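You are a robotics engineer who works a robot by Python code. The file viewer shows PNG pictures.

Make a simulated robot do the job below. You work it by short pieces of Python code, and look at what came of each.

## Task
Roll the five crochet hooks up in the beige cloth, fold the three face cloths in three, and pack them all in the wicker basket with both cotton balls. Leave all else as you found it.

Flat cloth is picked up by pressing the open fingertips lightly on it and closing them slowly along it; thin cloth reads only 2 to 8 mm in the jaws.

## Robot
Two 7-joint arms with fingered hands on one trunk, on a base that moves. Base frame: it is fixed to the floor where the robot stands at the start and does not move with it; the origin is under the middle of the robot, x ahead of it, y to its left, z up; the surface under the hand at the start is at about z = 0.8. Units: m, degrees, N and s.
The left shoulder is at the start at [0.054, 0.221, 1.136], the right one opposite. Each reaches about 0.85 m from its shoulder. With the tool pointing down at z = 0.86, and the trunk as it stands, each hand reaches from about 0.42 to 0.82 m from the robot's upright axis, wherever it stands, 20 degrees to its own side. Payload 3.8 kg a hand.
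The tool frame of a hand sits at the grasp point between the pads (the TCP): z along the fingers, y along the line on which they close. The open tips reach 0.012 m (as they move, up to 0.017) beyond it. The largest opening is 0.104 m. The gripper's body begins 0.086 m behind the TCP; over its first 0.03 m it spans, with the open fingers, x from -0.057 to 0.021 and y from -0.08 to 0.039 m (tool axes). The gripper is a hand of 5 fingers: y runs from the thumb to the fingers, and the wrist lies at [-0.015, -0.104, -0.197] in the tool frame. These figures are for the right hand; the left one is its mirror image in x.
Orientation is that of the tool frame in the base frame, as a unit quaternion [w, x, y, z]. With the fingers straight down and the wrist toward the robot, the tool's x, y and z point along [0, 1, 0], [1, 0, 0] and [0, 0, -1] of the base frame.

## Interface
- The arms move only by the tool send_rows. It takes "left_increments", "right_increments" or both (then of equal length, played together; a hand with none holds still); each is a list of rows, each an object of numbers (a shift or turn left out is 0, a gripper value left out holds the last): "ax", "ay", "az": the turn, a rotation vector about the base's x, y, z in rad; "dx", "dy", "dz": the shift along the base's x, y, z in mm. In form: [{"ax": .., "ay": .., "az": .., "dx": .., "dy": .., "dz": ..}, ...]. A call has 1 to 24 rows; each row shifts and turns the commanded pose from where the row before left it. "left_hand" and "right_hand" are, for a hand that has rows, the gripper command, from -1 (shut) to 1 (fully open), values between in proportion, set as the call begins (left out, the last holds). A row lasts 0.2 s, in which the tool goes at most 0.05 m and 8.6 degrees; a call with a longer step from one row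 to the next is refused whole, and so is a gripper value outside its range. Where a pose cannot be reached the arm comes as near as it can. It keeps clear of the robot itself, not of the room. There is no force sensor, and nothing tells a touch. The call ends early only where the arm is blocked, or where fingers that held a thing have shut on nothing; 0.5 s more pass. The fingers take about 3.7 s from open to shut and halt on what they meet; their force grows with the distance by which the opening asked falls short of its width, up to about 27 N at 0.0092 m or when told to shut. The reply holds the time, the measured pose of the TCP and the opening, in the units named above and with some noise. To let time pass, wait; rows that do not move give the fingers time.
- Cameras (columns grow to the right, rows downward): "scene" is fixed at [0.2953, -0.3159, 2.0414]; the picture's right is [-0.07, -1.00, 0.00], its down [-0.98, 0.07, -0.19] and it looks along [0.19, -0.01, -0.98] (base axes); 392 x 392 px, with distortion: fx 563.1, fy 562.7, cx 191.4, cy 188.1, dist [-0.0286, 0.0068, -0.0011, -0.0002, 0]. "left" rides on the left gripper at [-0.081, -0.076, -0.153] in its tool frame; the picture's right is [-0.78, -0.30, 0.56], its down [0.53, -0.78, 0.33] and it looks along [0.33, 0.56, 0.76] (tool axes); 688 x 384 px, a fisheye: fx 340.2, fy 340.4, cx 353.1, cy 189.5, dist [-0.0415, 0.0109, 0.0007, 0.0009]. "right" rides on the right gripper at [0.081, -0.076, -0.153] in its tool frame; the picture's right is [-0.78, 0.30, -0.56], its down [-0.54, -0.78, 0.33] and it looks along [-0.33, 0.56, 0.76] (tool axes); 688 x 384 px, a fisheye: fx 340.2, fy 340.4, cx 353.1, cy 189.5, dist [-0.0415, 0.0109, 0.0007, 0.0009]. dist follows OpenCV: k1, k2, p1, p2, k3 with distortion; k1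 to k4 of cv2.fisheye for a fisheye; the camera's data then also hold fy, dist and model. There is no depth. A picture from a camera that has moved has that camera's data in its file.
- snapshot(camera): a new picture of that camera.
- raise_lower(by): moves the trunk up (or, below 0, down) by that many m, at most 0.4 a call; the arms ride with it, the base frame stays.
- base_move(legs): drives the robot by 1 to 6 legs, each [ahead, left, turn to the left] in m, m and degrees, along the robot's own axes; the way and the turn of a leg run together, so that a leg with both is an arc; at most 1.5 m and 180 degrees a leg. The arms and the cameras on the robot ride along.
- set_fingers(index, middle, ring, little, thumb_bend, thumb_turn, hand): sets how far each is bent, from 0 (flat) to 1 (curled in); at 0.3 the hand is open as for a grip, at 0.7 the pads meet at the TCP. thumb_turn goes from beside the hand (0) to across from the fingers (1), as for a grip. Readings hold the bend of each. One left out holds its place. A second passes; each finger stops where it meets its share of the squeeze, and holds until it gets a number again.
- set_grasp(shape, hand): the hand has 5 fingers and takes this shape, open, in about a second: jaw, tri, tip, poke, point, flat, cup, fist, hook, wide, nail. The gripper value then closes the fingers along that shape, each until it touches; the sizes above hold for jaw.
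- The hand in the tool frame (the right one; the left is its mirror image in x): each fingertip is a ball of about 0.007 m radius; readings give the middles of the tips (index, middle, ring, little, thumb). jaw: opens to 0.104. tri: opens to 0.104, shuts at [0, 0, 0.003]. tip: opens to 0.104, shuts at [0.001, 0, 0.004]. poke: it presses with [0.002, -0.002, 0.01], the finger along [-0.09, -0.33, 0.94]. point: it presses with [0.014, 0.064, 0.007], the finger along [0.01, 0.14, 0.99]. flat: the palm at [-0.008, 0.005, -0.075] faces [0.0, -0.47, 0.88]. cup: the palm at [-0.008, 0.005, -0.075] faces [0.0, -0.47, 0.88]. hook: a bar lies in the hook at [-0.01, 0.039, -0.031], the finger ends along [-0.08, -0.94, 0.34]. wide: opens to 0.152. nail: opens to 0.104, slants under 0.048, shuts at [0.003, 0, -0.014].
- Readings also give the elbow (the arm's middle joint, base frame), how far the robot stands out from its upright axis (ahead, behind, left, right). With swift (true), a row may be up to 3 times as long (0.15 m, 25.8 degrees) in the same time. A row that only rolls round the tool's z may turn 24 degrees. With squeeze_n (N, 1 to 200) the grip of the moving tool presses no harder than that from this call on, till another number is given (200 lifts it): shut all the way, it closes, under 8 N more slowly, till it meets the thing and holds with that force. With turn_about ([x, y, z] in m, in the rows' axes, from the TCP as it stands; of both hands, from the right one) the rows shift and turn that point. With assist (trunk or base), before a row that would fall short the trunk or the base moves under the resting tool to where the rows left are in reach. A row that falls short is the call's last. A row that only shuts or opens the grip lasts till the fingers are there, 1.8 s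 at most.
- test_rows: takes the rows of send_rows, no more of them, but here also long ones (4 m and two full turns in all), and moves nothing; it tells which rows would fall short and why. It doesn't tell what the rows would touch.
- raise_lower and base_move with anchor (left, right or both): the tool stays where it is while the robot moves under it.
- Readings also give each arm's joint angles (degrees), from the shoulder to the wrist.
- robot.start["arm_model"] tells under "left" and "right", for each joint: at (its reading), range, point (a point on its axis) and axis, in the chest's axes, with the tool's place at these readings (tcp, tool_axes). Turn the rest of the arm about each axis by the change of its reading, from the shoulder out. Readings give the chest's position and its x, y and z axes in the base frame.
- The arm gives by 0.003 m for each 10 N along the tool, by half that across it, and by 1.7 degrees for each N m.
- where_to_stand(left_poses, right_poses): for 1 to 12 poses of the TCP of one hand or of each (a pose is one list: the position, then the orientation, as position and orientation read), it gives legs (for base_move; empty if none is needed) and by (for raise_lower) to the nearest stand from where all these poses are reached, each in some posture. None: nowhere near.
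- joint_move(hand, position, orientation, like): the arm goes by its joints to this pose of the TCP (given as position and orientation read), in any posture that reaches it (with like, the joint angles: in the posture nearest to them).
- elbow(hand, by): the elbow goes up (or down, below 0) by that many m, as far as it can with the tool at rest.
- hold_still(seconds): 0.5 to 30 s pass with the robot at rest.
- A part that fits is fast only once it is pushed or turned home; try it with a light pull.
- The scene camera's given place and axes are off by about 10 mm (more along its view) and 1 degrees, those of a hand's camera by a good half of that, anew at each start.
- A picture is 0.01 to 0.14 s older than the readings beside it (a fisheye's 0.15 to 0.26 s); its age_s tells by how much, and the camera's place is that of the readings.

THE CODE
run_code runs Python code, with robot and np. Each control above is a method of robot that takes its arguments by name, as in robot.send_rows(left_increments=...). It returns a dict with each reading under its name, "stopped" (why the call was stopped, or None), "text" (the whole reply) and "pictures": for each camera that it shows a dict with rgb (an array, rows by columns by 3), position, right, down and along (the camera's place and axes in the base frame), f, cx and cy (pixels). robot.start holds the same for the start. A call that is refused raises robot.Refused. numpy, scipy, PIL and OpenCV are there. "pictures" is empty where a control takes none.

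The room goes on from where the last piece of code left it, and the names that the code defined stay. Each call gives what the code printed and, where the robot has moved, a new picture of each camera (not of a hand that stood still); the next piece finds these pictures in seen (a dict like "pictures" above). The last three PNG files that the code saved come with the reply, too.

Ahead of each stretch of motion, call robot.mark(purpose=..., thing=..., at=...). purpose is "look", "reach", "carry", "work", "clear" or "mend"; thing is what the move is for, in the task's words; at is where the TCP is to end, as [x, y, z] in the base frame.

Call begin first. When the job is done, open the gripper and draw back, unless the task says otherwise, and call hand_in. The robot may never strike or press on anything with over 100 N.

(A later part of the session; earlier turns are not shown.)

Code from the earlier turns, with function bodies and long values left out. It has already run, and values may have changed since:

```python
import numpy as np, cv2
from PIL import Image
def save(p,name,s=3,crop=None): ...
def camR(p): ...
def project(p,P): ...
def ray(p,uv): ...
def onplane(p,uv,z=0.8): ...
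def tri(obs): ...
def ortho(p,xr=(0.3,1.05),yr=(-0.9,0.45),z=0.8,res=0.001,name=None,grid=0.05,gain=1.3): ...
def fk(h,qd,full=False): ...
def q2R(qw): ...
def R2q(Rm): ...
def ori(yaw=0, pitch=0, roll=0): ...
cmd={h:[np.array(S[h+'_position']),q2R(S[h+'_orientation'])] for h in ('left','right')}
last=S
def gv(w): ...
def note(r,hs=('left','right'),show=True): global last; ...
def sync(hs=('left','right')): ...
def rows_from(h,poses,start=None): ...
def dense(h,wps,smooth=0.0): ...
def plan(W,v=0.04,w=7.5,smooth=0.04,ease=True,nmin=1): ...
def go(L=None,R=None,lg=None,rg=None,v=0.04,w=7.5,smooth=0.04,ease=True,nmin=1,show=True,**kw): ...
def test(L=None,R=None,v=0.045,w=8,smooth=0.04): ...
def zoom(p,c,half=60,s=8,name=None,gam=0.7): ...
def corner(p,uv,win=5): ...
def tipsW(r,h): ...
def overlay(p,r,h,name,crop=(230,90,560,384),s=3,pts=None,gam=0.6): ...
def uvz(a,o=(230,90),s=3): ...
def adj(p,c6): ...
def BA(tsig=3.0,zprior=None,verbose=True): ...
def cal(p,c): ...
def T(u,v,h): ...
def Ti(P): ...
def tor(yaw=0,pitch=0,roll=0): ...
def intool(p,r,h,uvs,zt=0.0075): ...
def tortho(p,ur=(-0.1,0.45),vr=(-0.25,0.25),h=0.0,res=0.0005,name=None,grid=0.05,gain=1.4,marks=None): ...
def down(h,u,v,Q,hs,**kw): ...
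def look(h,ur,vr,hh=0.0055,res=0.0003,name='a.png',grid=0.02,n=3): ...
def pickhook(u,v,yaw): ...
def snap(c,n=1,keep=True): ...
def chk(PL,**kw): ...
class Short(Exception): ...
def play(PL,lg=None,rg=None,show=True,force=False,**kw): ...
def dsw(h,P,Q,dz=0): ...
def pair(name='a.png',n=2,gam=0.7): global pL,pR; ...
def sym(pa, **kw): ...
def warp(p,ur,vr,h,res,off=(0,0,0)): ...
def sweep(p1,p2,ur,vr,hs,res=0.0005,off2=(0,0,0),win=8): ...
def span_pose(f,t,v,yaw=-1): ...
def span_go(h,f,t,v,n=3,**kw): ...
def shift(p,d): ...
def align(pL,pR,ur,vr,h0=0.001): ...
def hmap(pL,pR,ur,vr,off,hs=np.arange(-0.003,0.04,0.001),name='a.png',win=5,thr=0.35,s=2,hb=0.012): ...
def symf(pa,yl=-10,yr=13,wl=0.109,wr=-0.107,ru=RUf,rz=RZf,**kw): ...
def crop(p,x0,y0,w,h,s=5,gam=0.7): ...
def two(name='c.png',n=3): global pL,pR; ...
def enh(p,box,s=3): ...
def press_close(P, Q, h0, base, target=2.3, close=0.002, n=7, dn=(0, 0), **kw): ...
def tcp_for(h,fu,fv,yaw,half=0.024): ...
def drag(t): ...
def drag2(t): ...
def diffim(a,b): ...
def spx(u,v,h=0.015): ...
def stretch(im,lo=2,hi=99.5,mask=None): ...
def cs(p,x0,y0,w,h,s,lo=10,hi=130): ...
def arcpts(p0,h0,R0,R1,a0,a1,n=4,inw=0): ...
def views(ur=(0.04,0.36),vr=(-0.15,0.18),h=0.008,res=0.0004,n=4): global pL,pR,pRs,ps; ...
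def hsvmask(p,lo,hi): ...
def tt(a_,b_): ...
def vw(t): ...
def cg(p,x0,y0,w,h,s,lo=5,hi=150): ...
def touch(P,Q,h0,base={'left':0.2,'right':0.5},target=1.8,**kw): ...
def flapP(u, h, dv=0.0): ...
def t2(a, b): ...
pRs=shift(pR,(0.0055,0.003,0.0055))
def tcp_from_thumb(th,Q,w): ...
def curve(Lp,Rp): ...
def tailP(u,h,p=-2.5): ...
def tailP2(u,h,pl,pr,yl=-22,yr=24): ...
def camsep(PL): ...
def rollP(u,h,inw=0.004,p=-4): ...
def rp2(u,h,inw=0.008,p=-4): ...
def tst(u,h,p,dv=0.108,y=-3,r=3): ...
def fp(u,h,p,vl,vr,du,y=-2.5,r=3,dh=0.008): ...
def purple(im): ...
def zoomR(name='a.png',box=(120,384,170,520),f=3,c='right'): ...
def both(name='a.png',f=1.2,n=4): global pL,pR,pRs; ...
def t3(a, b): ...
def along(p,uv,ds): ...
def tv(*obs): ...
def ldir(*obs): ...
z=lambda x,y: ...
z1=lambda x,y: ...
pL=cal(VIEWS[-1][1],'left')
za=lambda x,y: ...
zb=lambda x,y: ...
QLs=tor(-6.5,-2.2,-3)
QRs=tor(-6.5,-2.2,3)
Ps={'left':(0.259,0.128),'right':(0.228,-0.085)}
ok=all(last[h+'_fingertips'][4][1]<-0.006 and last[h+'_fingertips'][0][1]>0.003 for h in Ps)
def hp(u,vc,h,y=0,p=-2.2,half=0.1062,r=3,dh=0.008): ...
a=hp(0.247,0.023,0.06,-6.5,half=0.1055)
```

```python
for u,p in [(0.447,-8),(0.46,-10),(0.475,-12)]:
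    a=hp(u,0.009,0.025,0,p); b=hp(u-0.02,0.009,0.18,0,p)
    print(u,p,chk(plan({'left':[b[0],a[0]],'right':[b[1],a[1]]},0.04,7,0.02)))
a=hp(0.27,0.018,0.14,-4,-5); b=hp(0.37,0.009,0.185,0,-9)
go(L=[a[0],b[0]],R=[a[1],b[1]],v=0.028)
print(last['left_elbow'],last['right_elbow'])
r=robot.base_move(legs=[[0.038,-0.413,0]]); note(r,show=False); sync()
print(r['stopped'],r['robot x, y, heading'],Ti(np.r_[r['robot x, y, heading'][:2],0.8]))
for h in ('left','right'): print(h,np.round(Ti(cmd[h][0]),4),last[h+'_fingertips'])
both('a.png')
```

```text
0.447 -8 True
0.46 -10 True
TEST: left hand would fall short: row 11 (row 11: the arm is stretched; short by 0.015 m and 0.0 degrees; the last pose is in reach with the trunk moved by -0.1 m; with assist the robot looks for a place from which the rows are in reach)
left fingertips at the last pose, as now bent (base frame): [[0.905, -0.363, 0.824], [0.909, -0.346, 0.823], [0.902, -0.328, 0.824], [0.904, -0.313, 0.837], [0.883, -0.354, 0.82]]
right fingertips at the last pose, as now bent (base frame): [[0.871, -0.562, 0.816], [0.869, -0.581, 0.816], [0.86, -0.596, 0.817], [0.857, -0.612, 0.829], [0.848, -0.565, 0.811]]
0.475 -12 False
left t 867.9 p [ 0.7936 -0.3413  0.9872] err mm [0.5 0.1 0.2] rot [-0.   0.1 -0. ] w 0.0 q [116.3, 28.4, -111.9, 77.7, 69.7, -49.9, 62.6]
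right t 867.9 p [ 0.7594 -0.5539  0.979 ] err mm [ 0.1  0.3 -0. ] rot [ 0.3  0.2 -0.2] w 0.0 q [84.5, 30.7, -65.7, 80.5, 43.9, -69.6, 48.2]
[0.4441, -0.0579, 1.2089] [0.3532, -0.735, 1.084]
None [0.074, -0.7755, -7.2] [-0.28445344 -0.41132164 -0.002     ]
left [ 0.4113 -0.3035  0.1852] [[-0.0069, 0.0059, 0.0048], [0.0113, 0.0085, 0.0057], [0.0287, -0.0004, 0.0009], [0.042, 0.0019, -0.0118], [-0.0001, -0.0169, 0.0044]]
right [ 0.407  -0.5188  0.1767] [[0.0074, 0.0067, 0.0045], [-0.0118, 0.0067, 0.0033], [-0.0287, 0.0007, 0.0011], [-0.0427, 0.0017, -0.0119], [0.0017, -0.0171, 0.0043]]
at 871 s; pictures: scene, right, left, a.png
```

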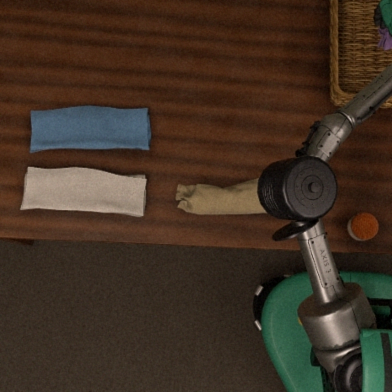

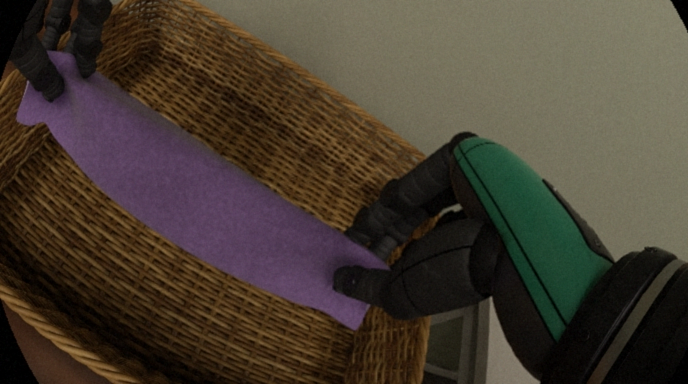

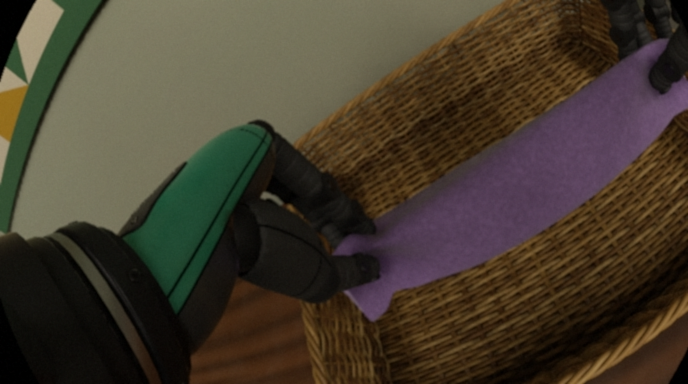

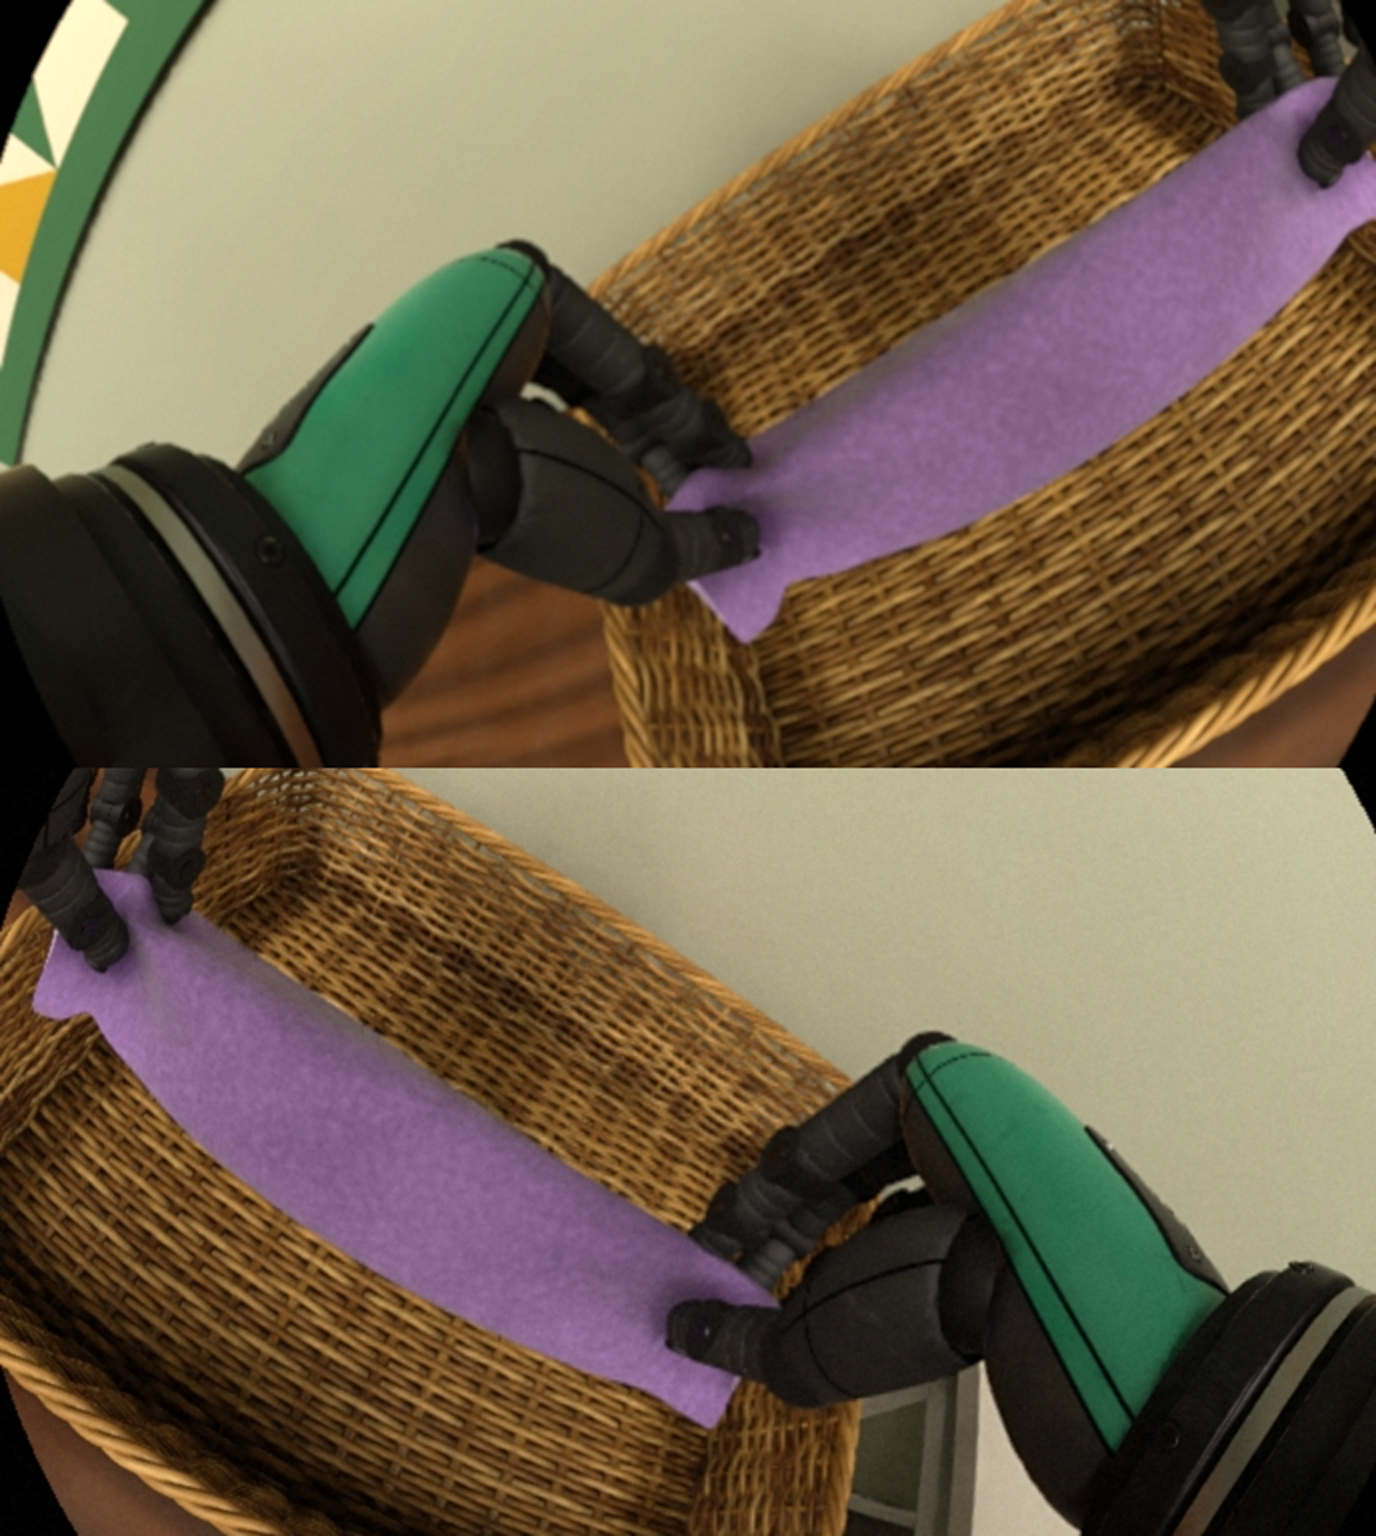

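```python
ims=[tortho(p,(0.24,0.70),(-0.70,-0.16),0.10,0.0007,None,0.05,gain=1.8,marks=[Ti(x)[:2] for h in ('left','right') for x in tipsW(last,h)]) for p in (pL,pRs)]
ims2=[tortho(p,(0.24,0.70),(-0.70,-0.16),0.01,0.0007,None,0.05,gain=1.8) for p in (pL,pRs)]
Image.fromarray(np.vstack([np.hstack(ims),np.hstack(ims2)])).save('b.png')
def ncc(h,ur,vr):
    a=[tortho(p,ur,vr,h,0.001,None,10,gain=1.0).mean(2) for p in (pL,pRs)]
    a=[x-cv2.GaussianBlur(x,(0,0),6) for x in a]
    r=cv2.matchTemplate(a[0].astype(np.float32),a[1][4:-4,:].astype(np.float32),cv2.TM_CCOEFF_NORMED); return round(float(r.max()),2)
for ur in [(0.35,0.43),(0.56,0.62)]:
    print([(round(h,3),ncc(h,ur,(-0.50,-0.34))) for h in np.arange(-0.015,0.04,0.003)])
```

```text
[(np.float64(-0.015), 0.65), (np.float64(-0.012), 0.66), (np.float64(-0.009), 0.68), (np.float64(-0.006), 0.7), (np.float64(-0.003), 0.73), (np.float64(-0.0), 0.75), (np.float64(0.003), 0.77), (np.float64(0.006), 0.8), (np.float64(0.009), 0.83), (np.float64(0.012), 0.86), (np.float64(0.015), 0.88), (np.float64(0.018), 0.89), (np.float64(0.021), 0.89), (np.float64(0.024), 0.88), (np.float64(0.027), 0.86), (np.float64(0.03), 0.83), (np.float64(0.033), 0.8), (np.float64(0.036), 0.76), (np.float64(0.039), 0.73)]
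[(np.float64(-0.015), 0.37), (np.float64(-0.012), 0.39), (np.float64(-0.009), 0.42), (np.float64(-0.006), 0.46), (np.float64(-0.003), 0.49), (np.float64(-0.0), 0.51), (np.float64(0.003), 0.56), (np.float64(0.006), 0.61), (np.float64(0.009), 0.69), (np.float64(0.012), 0.73), (np.float64(0.015), 0.78), (np.float64(0.018), 0.81), (np.float64(0.021), 0.84), (np.float64(0.024), 0.87), (np.float64(0.027), 0.88), (np.float64(0.03), 0.88), (np.float64(0.033), 0.87), (np.float64(0.036), 0.85), (np.float64(0.039), 0.83)]
at 871 s; pictures: b.png
```

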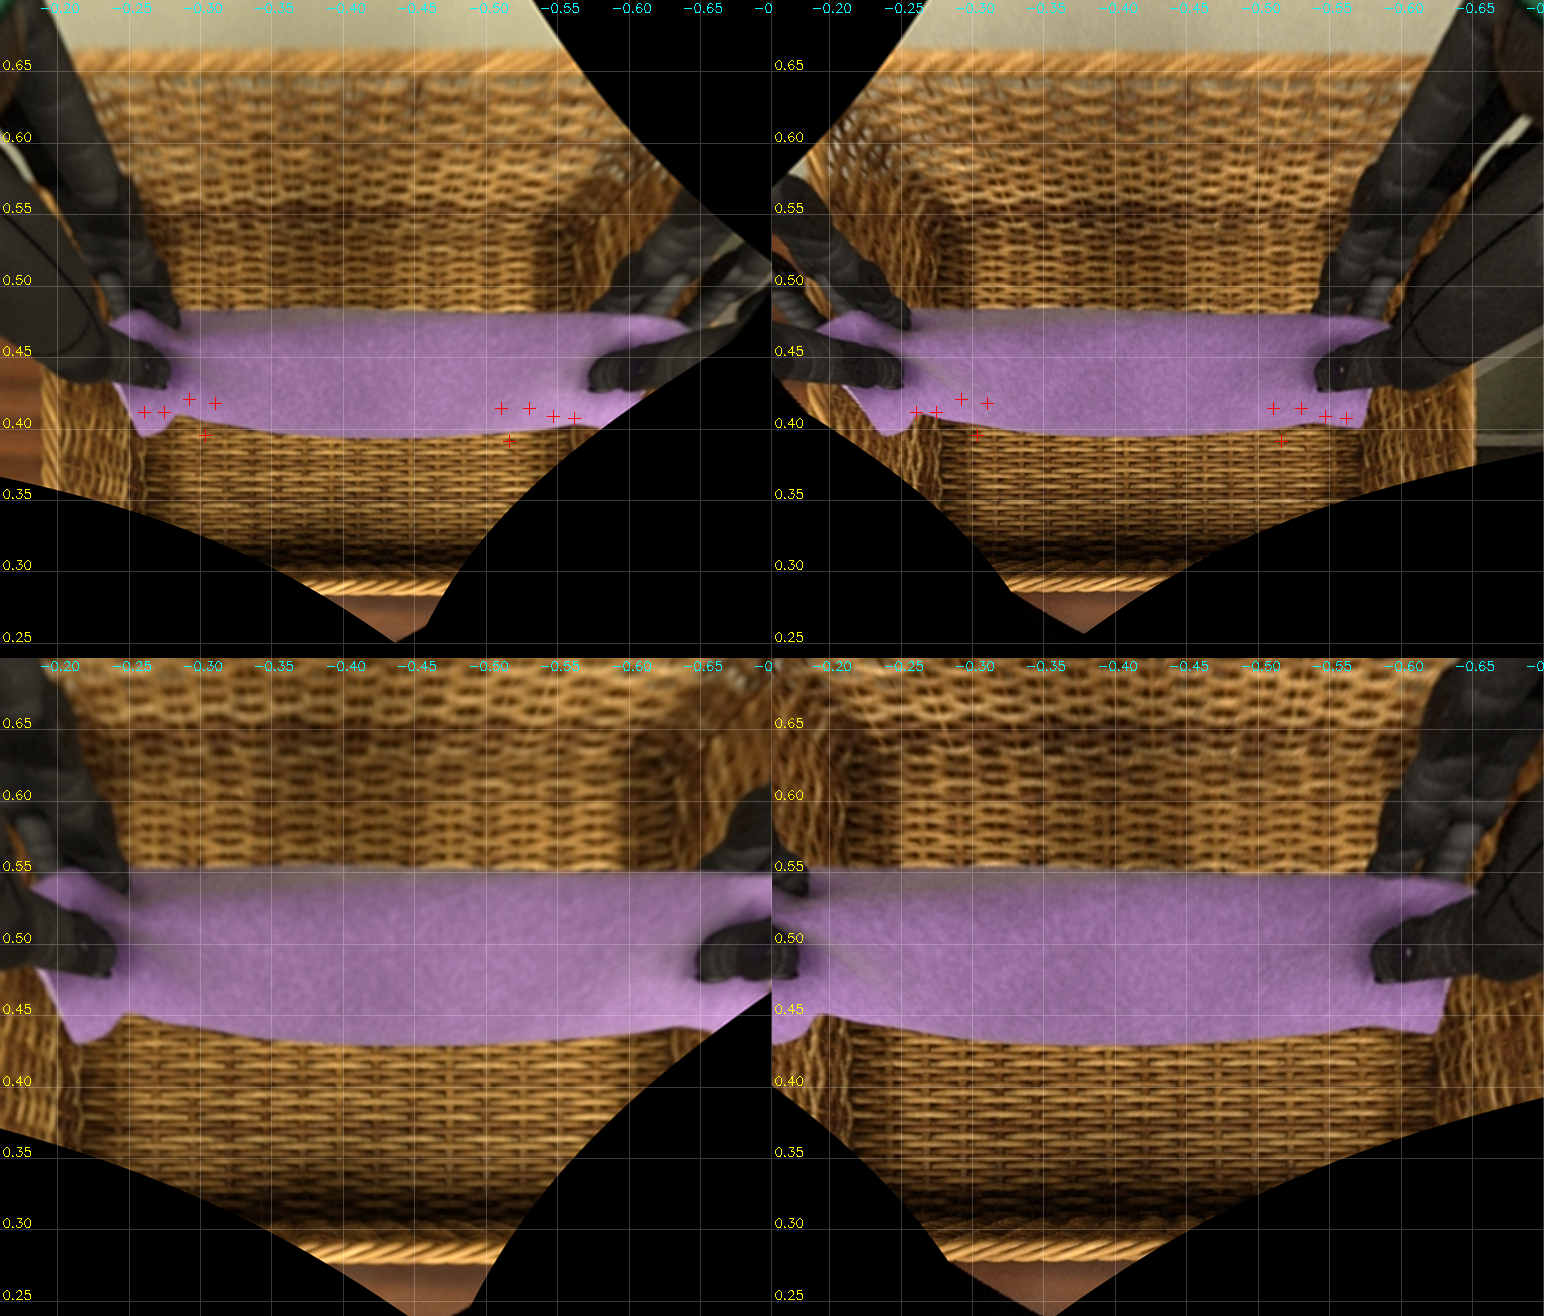

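```python
a=hp(0.475,-0.402,0.14,0,-8); b=hp(0.492,-0.402,0.07,0,-7);  c=hp(0.492,-0.402,0.042,0,-7)
go(L=[a[0],b[0],c[0]],R=[a[1],b[1],c[1]],v=0.02)
views((0.38,0.62),(-0.60,-0.20),0.025,0.0005)
```

```text
left t 873.3 p [ 0.8588 -0.763   0.8438] err mm [-0.1  2.1 -0.2] rot [-0.  -0.1  0.1] w 0.0 q [92.1, 7.3, -104.6, 30.0, 78.1, -36.0, 35.9]
right t 873.3 p [ 0.8243 -0.9759  0.8364] err mm [-0.8  1.9  0.4] rot [-0.  -0.   0.1] w 0.0 q [79.8, 8.7, -66.3, 35.4, 42.6, -45.8, 33.8]
at 873 s; pictures: scene, right, left, a.png, b.png, c.png
```

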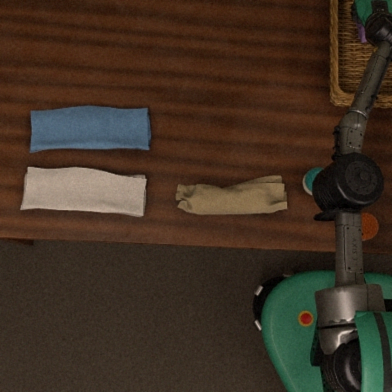

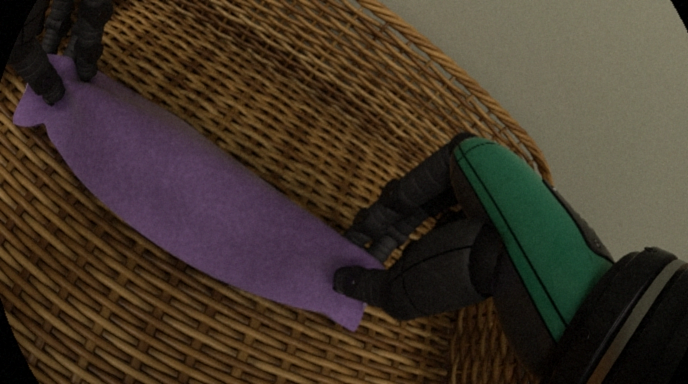

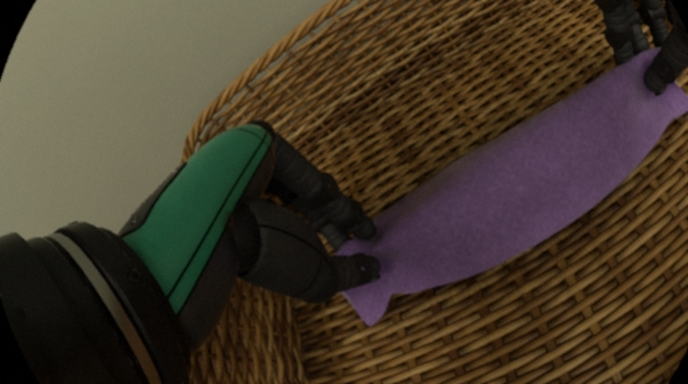

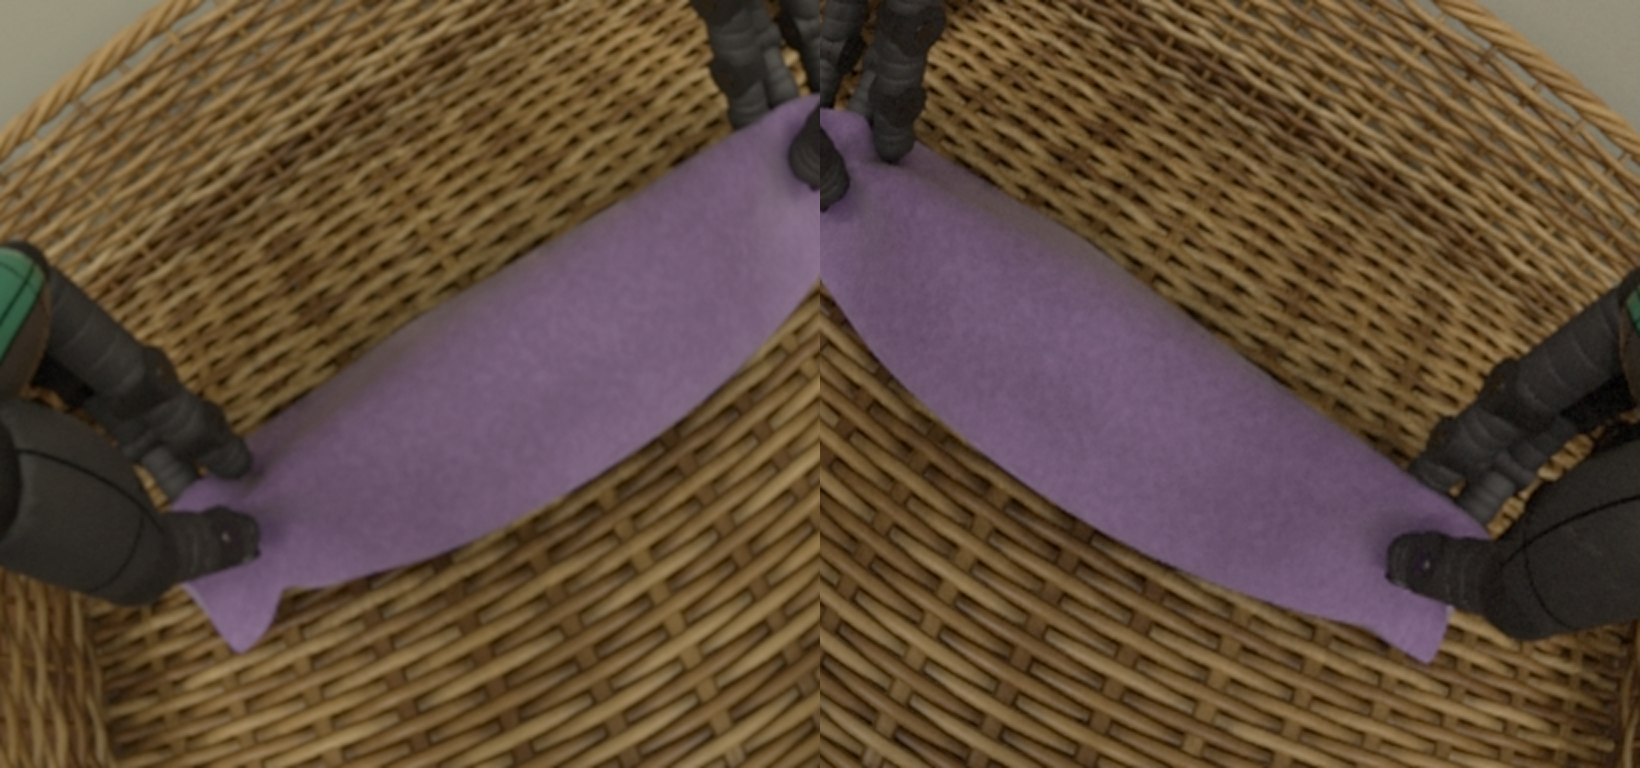

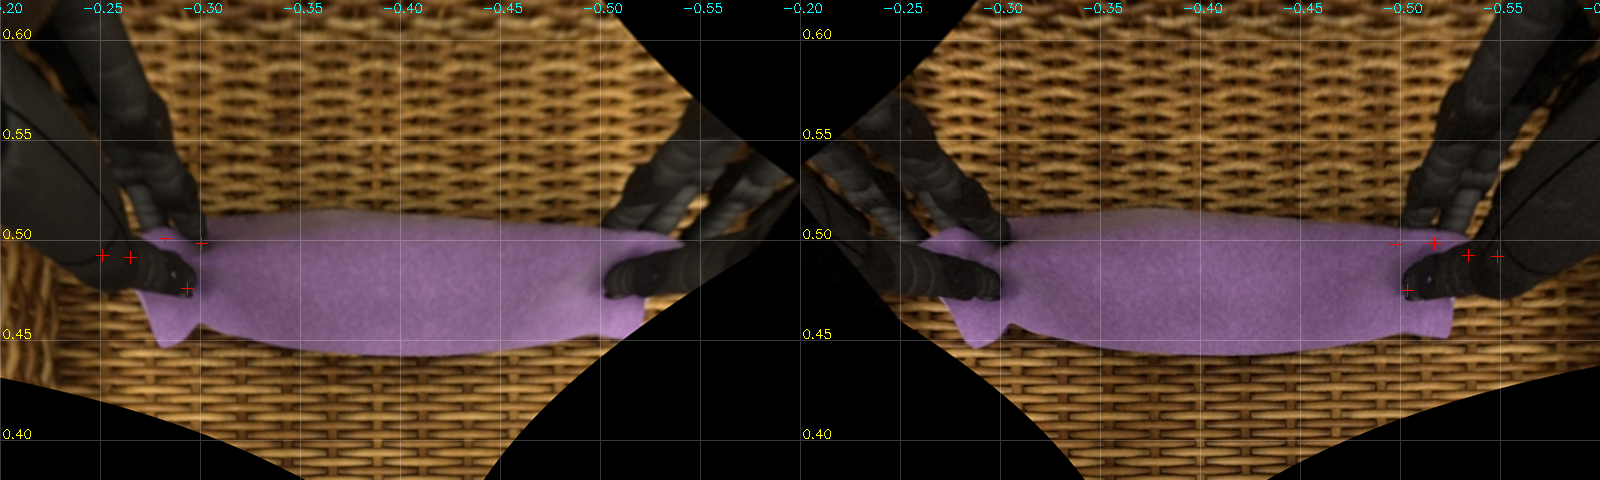

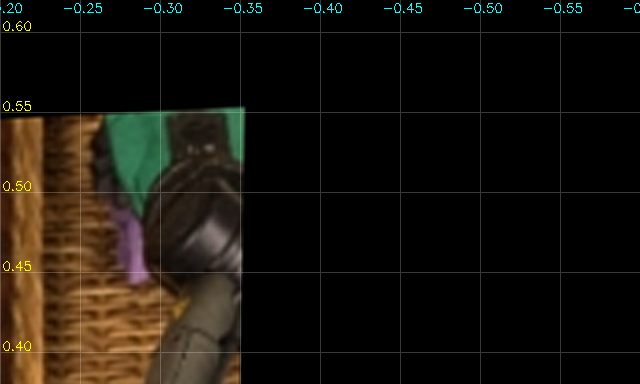

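```python
for p in (-3,-4,-5):
    c=hp(0.490,-0.402,0.028,0,p)
    if chk(plan({'left':[c[0]],'right':[c[1]]},0.04,7,0.02)): break
print('pitch',p)
c=hp(0.490,-0.402,0.033,0,p)
Pk={'left':tuple(Ti(c[0][0])[:2]),'right':tuple(Ti(c[1][0])[:2])}; Qk={'left':c[0][1],'right':c[1][1]}
H=touch(Pk,Qk,{'left':0.033,'right':0.025},base={'left':-0.1,'right':0.4},target=1.2)
print(H)
views((0.38,0.62),(-0.60,-0.20),0.025,0.0005)
```

```text
pitch -3
press {'left': 1.3, 'right': 0.4} {'left': 0.033, 'right': 0.025}
press {'left': 0.9, 'right': 1.3} {'left': 0.0331, 'right': 0.0225}
press {'left': 1.1, 'right': 1.2} {'left': 0.0328, 'right': 0.0226}
{'left': np.float64(0.0326999999999999), 'right': np.float64(0.02259999999999997)}
at 877 s; pictures: scene, right, left, a.png, b.png, c.png
```

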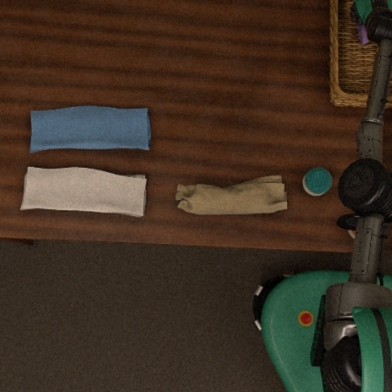

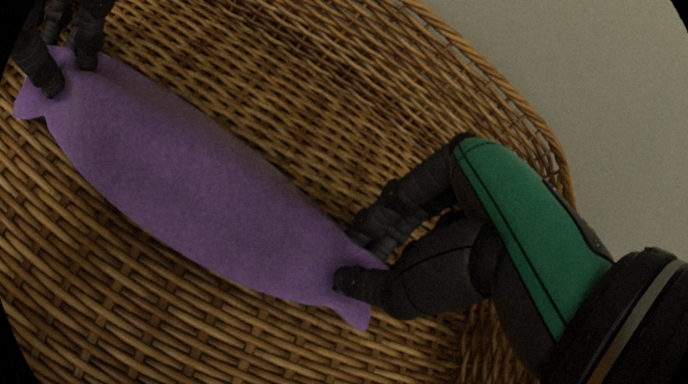

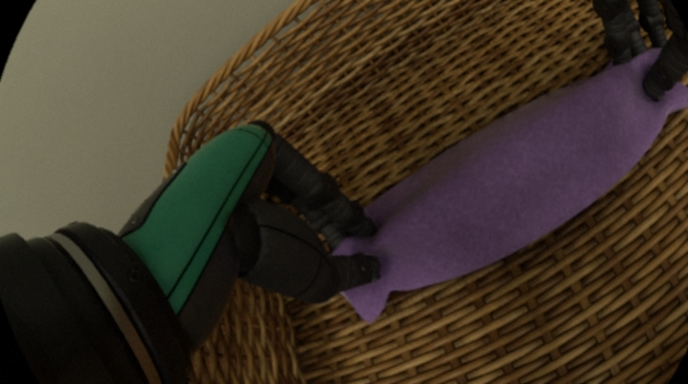

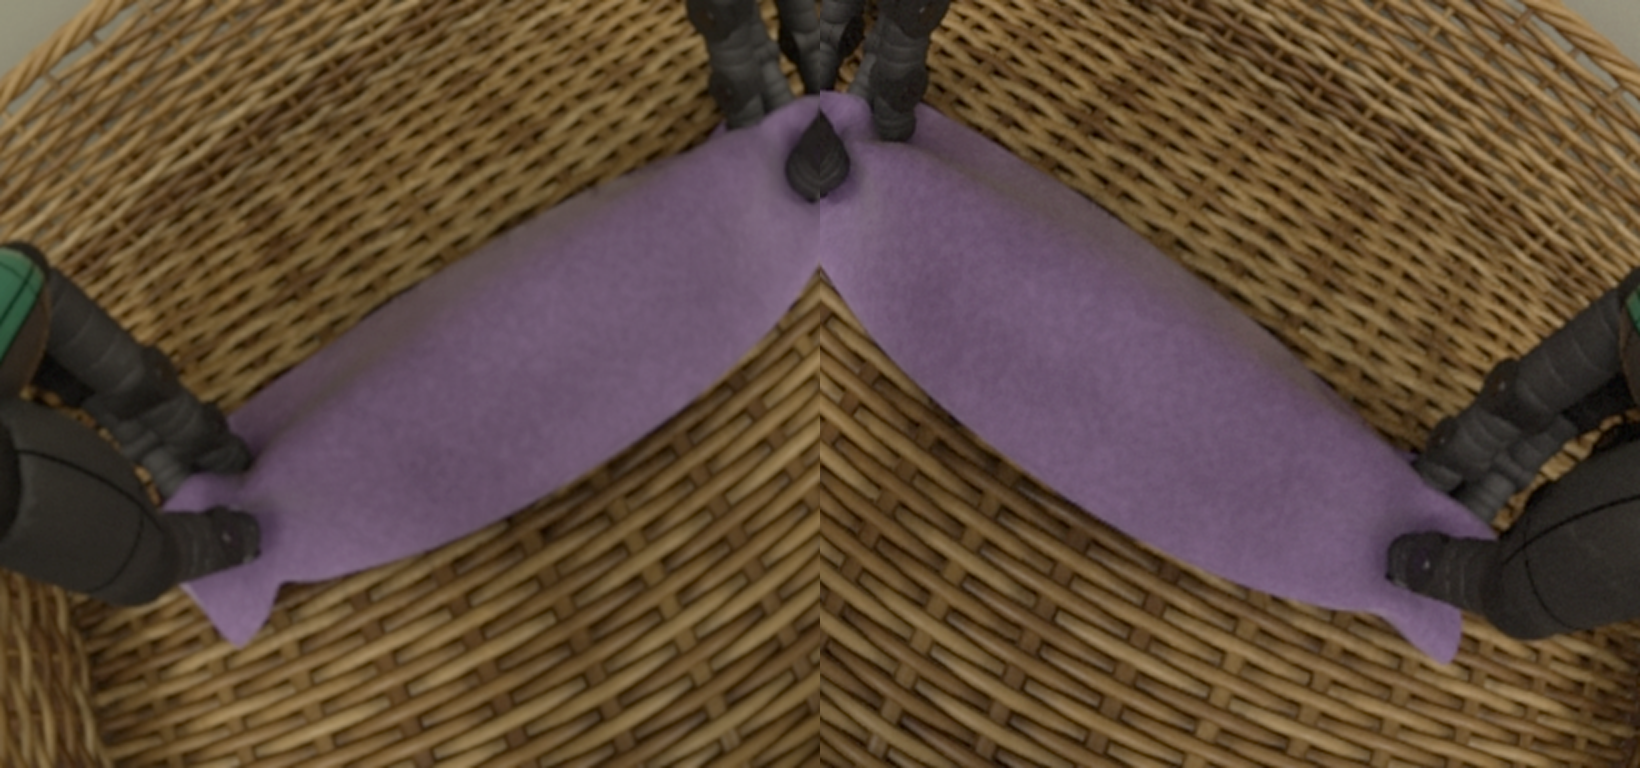

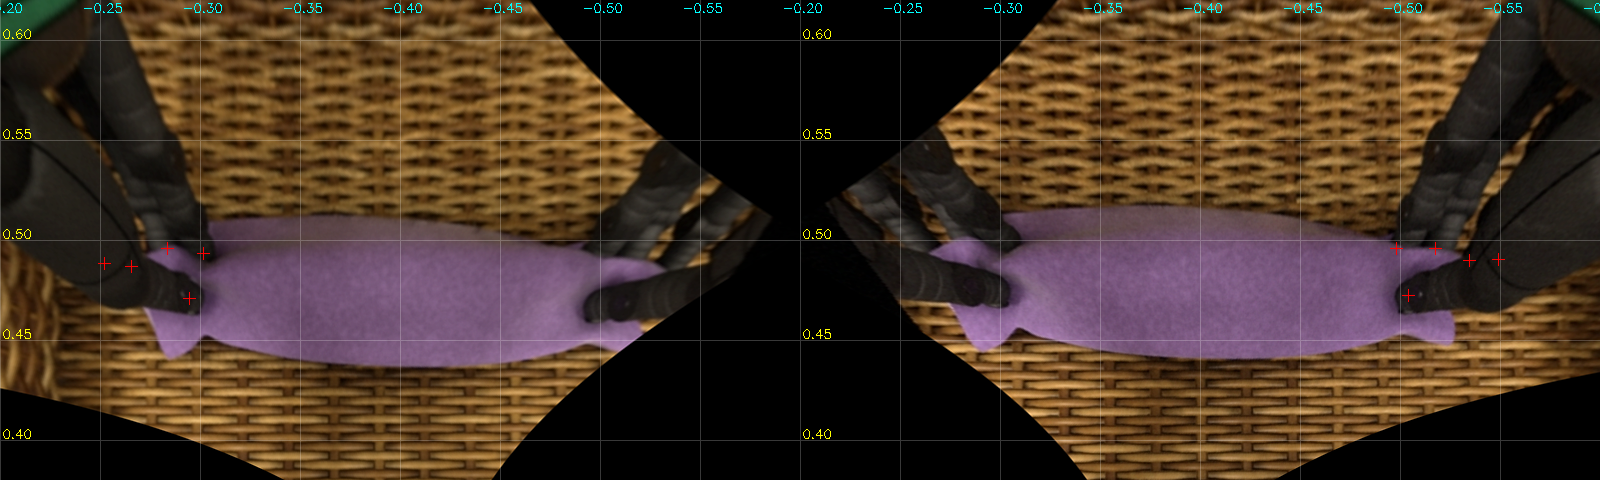

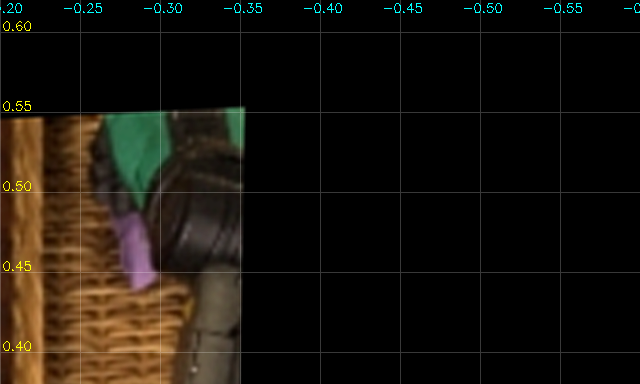

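```python
robot.mark(purpose='clear',thing='purple face cloth, folded',at=T(0.49,-0.296,0.033).tolist())
try: go(L=[(T(*Pk['left'],H['left']-0.0015),Qk['left'])],R=[(T(*Pk['right'],H['right']-0.0015),Qk['right'])],lg=gv(0.05),rg=gv(0.05),nmin=9)
except Short: pass
print(last['left_fingertips'],last['right_fingertips'])
views((0.38,0.62),(-0.60,-0.20),0.025,0.0005)
```

```text
left t 879.6 p [ 0.8538 -0.7634  0.8327] err mm [-3.1  1.4 -0.5] rot [ 0.3  0.  -0. ] w 0.05 q [83.9, -4.7, -39.6, 10.2, 30.4, -43.7, 14.7]
right t 879.6 p [ 0.8229 -0.9767  0.8241] err mm [-0.2  0.9  1. ] rot [ 0.2  0.  -0.2] w 0.0505 q [82.2, 1.9, -64.1, 21.4, 47.9, -44.8, 25.0]
[[-0.0057, 0.0315, 0.0043], [0.0111, 0.0315, 0.0047], [0.0272, 0.0314, 0.0011], [0.0434, 0.0347, -0.0119], [0.0, -0.0333, 0.0029]] [[0.006, 0.0316, 0.0042], [-0.0109, 0.032, 0.0041], [-0.0281, 0.0328, 0.0008], [-0.042, 0.0337, -0.0122], [0.0001, -0.0336, 0.0028]]
at 880 s; pictures: scene, right, left, a.png, b.png, c.png
```

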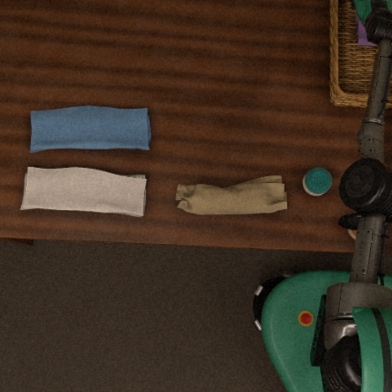

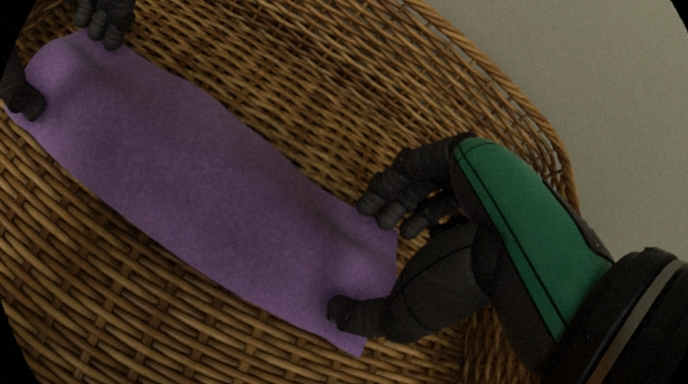

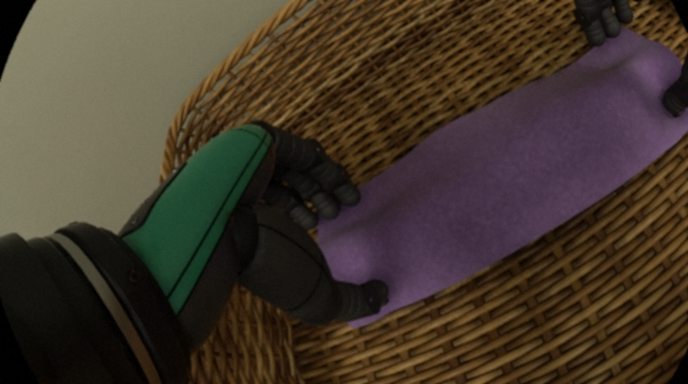

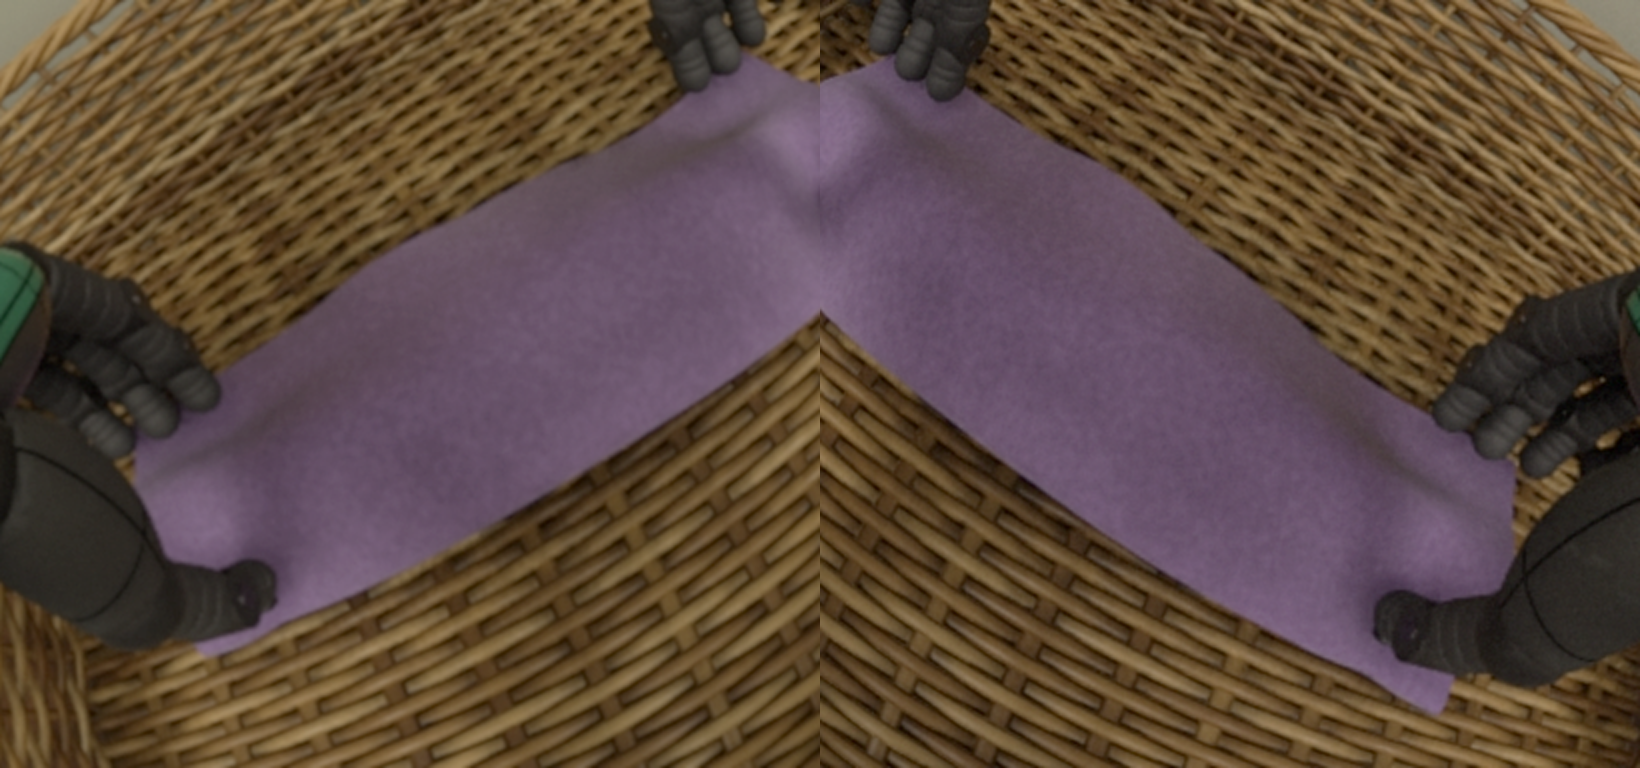

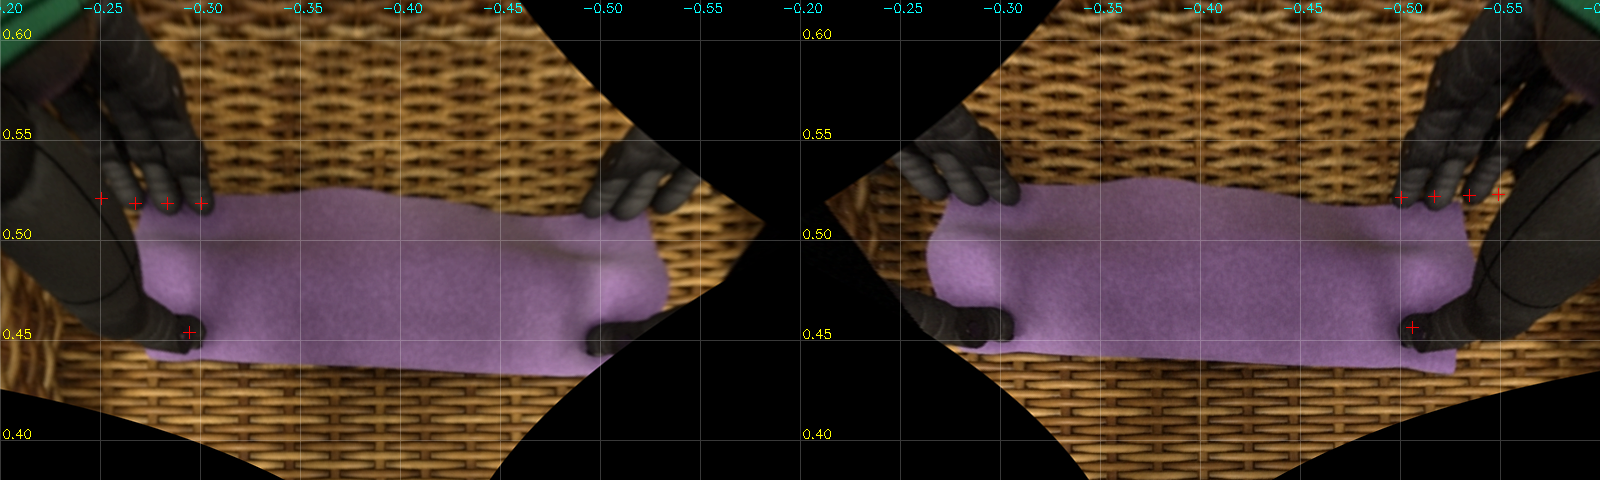

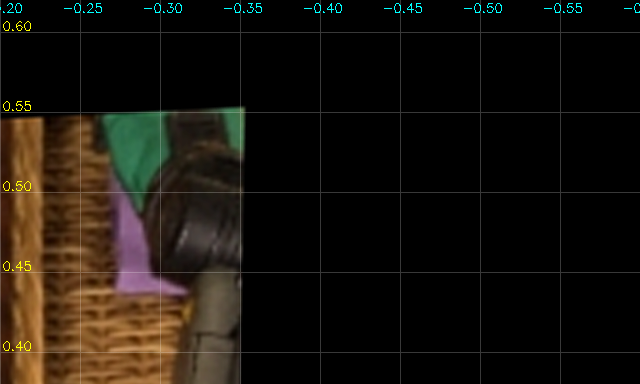

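```python
sync()
a=hp(0.485,-0.402,0.075,0,-5); b=hp(0.45,-0.405,0.15,0,-8); c=hp(0.33,-0.41,0.17,0,-8)
go(L=[a[0],b[0],c[0]],R=[a[1],b[1],c[1]],v=0.03,lg=None)
print(last['left_elbow'],last['right_elbow'])
views((0.38,0.62),(-0.60,-0.20),0.025,0.0005)
both('a.png')
```

```text
left t 882.1 p [ 0.6975 -0.7511  0.9722] err mm [0.2 0.2 0.2] rot [-0.3 -0.1  0.3] w 0.0497 q [59.7, 23.8, -37.5, 100.6, 24.5, -88.7, 40.3]
right t 882.1 p [ 0.6635 -0.964   0.9632] err mm [-0.   0.1 -0.8] rot [-0.  -0.1 -0.1] w 0.05 q [77.2, 40.3, -63.0, 103.0, 40.5, -77.8, 57.1]
[0.3921, -0.489, 0.9829] [0.303, -1.1949, 1.062]
at 882 s; pictures: scene, right, left, b.png, c.png, a.png
```

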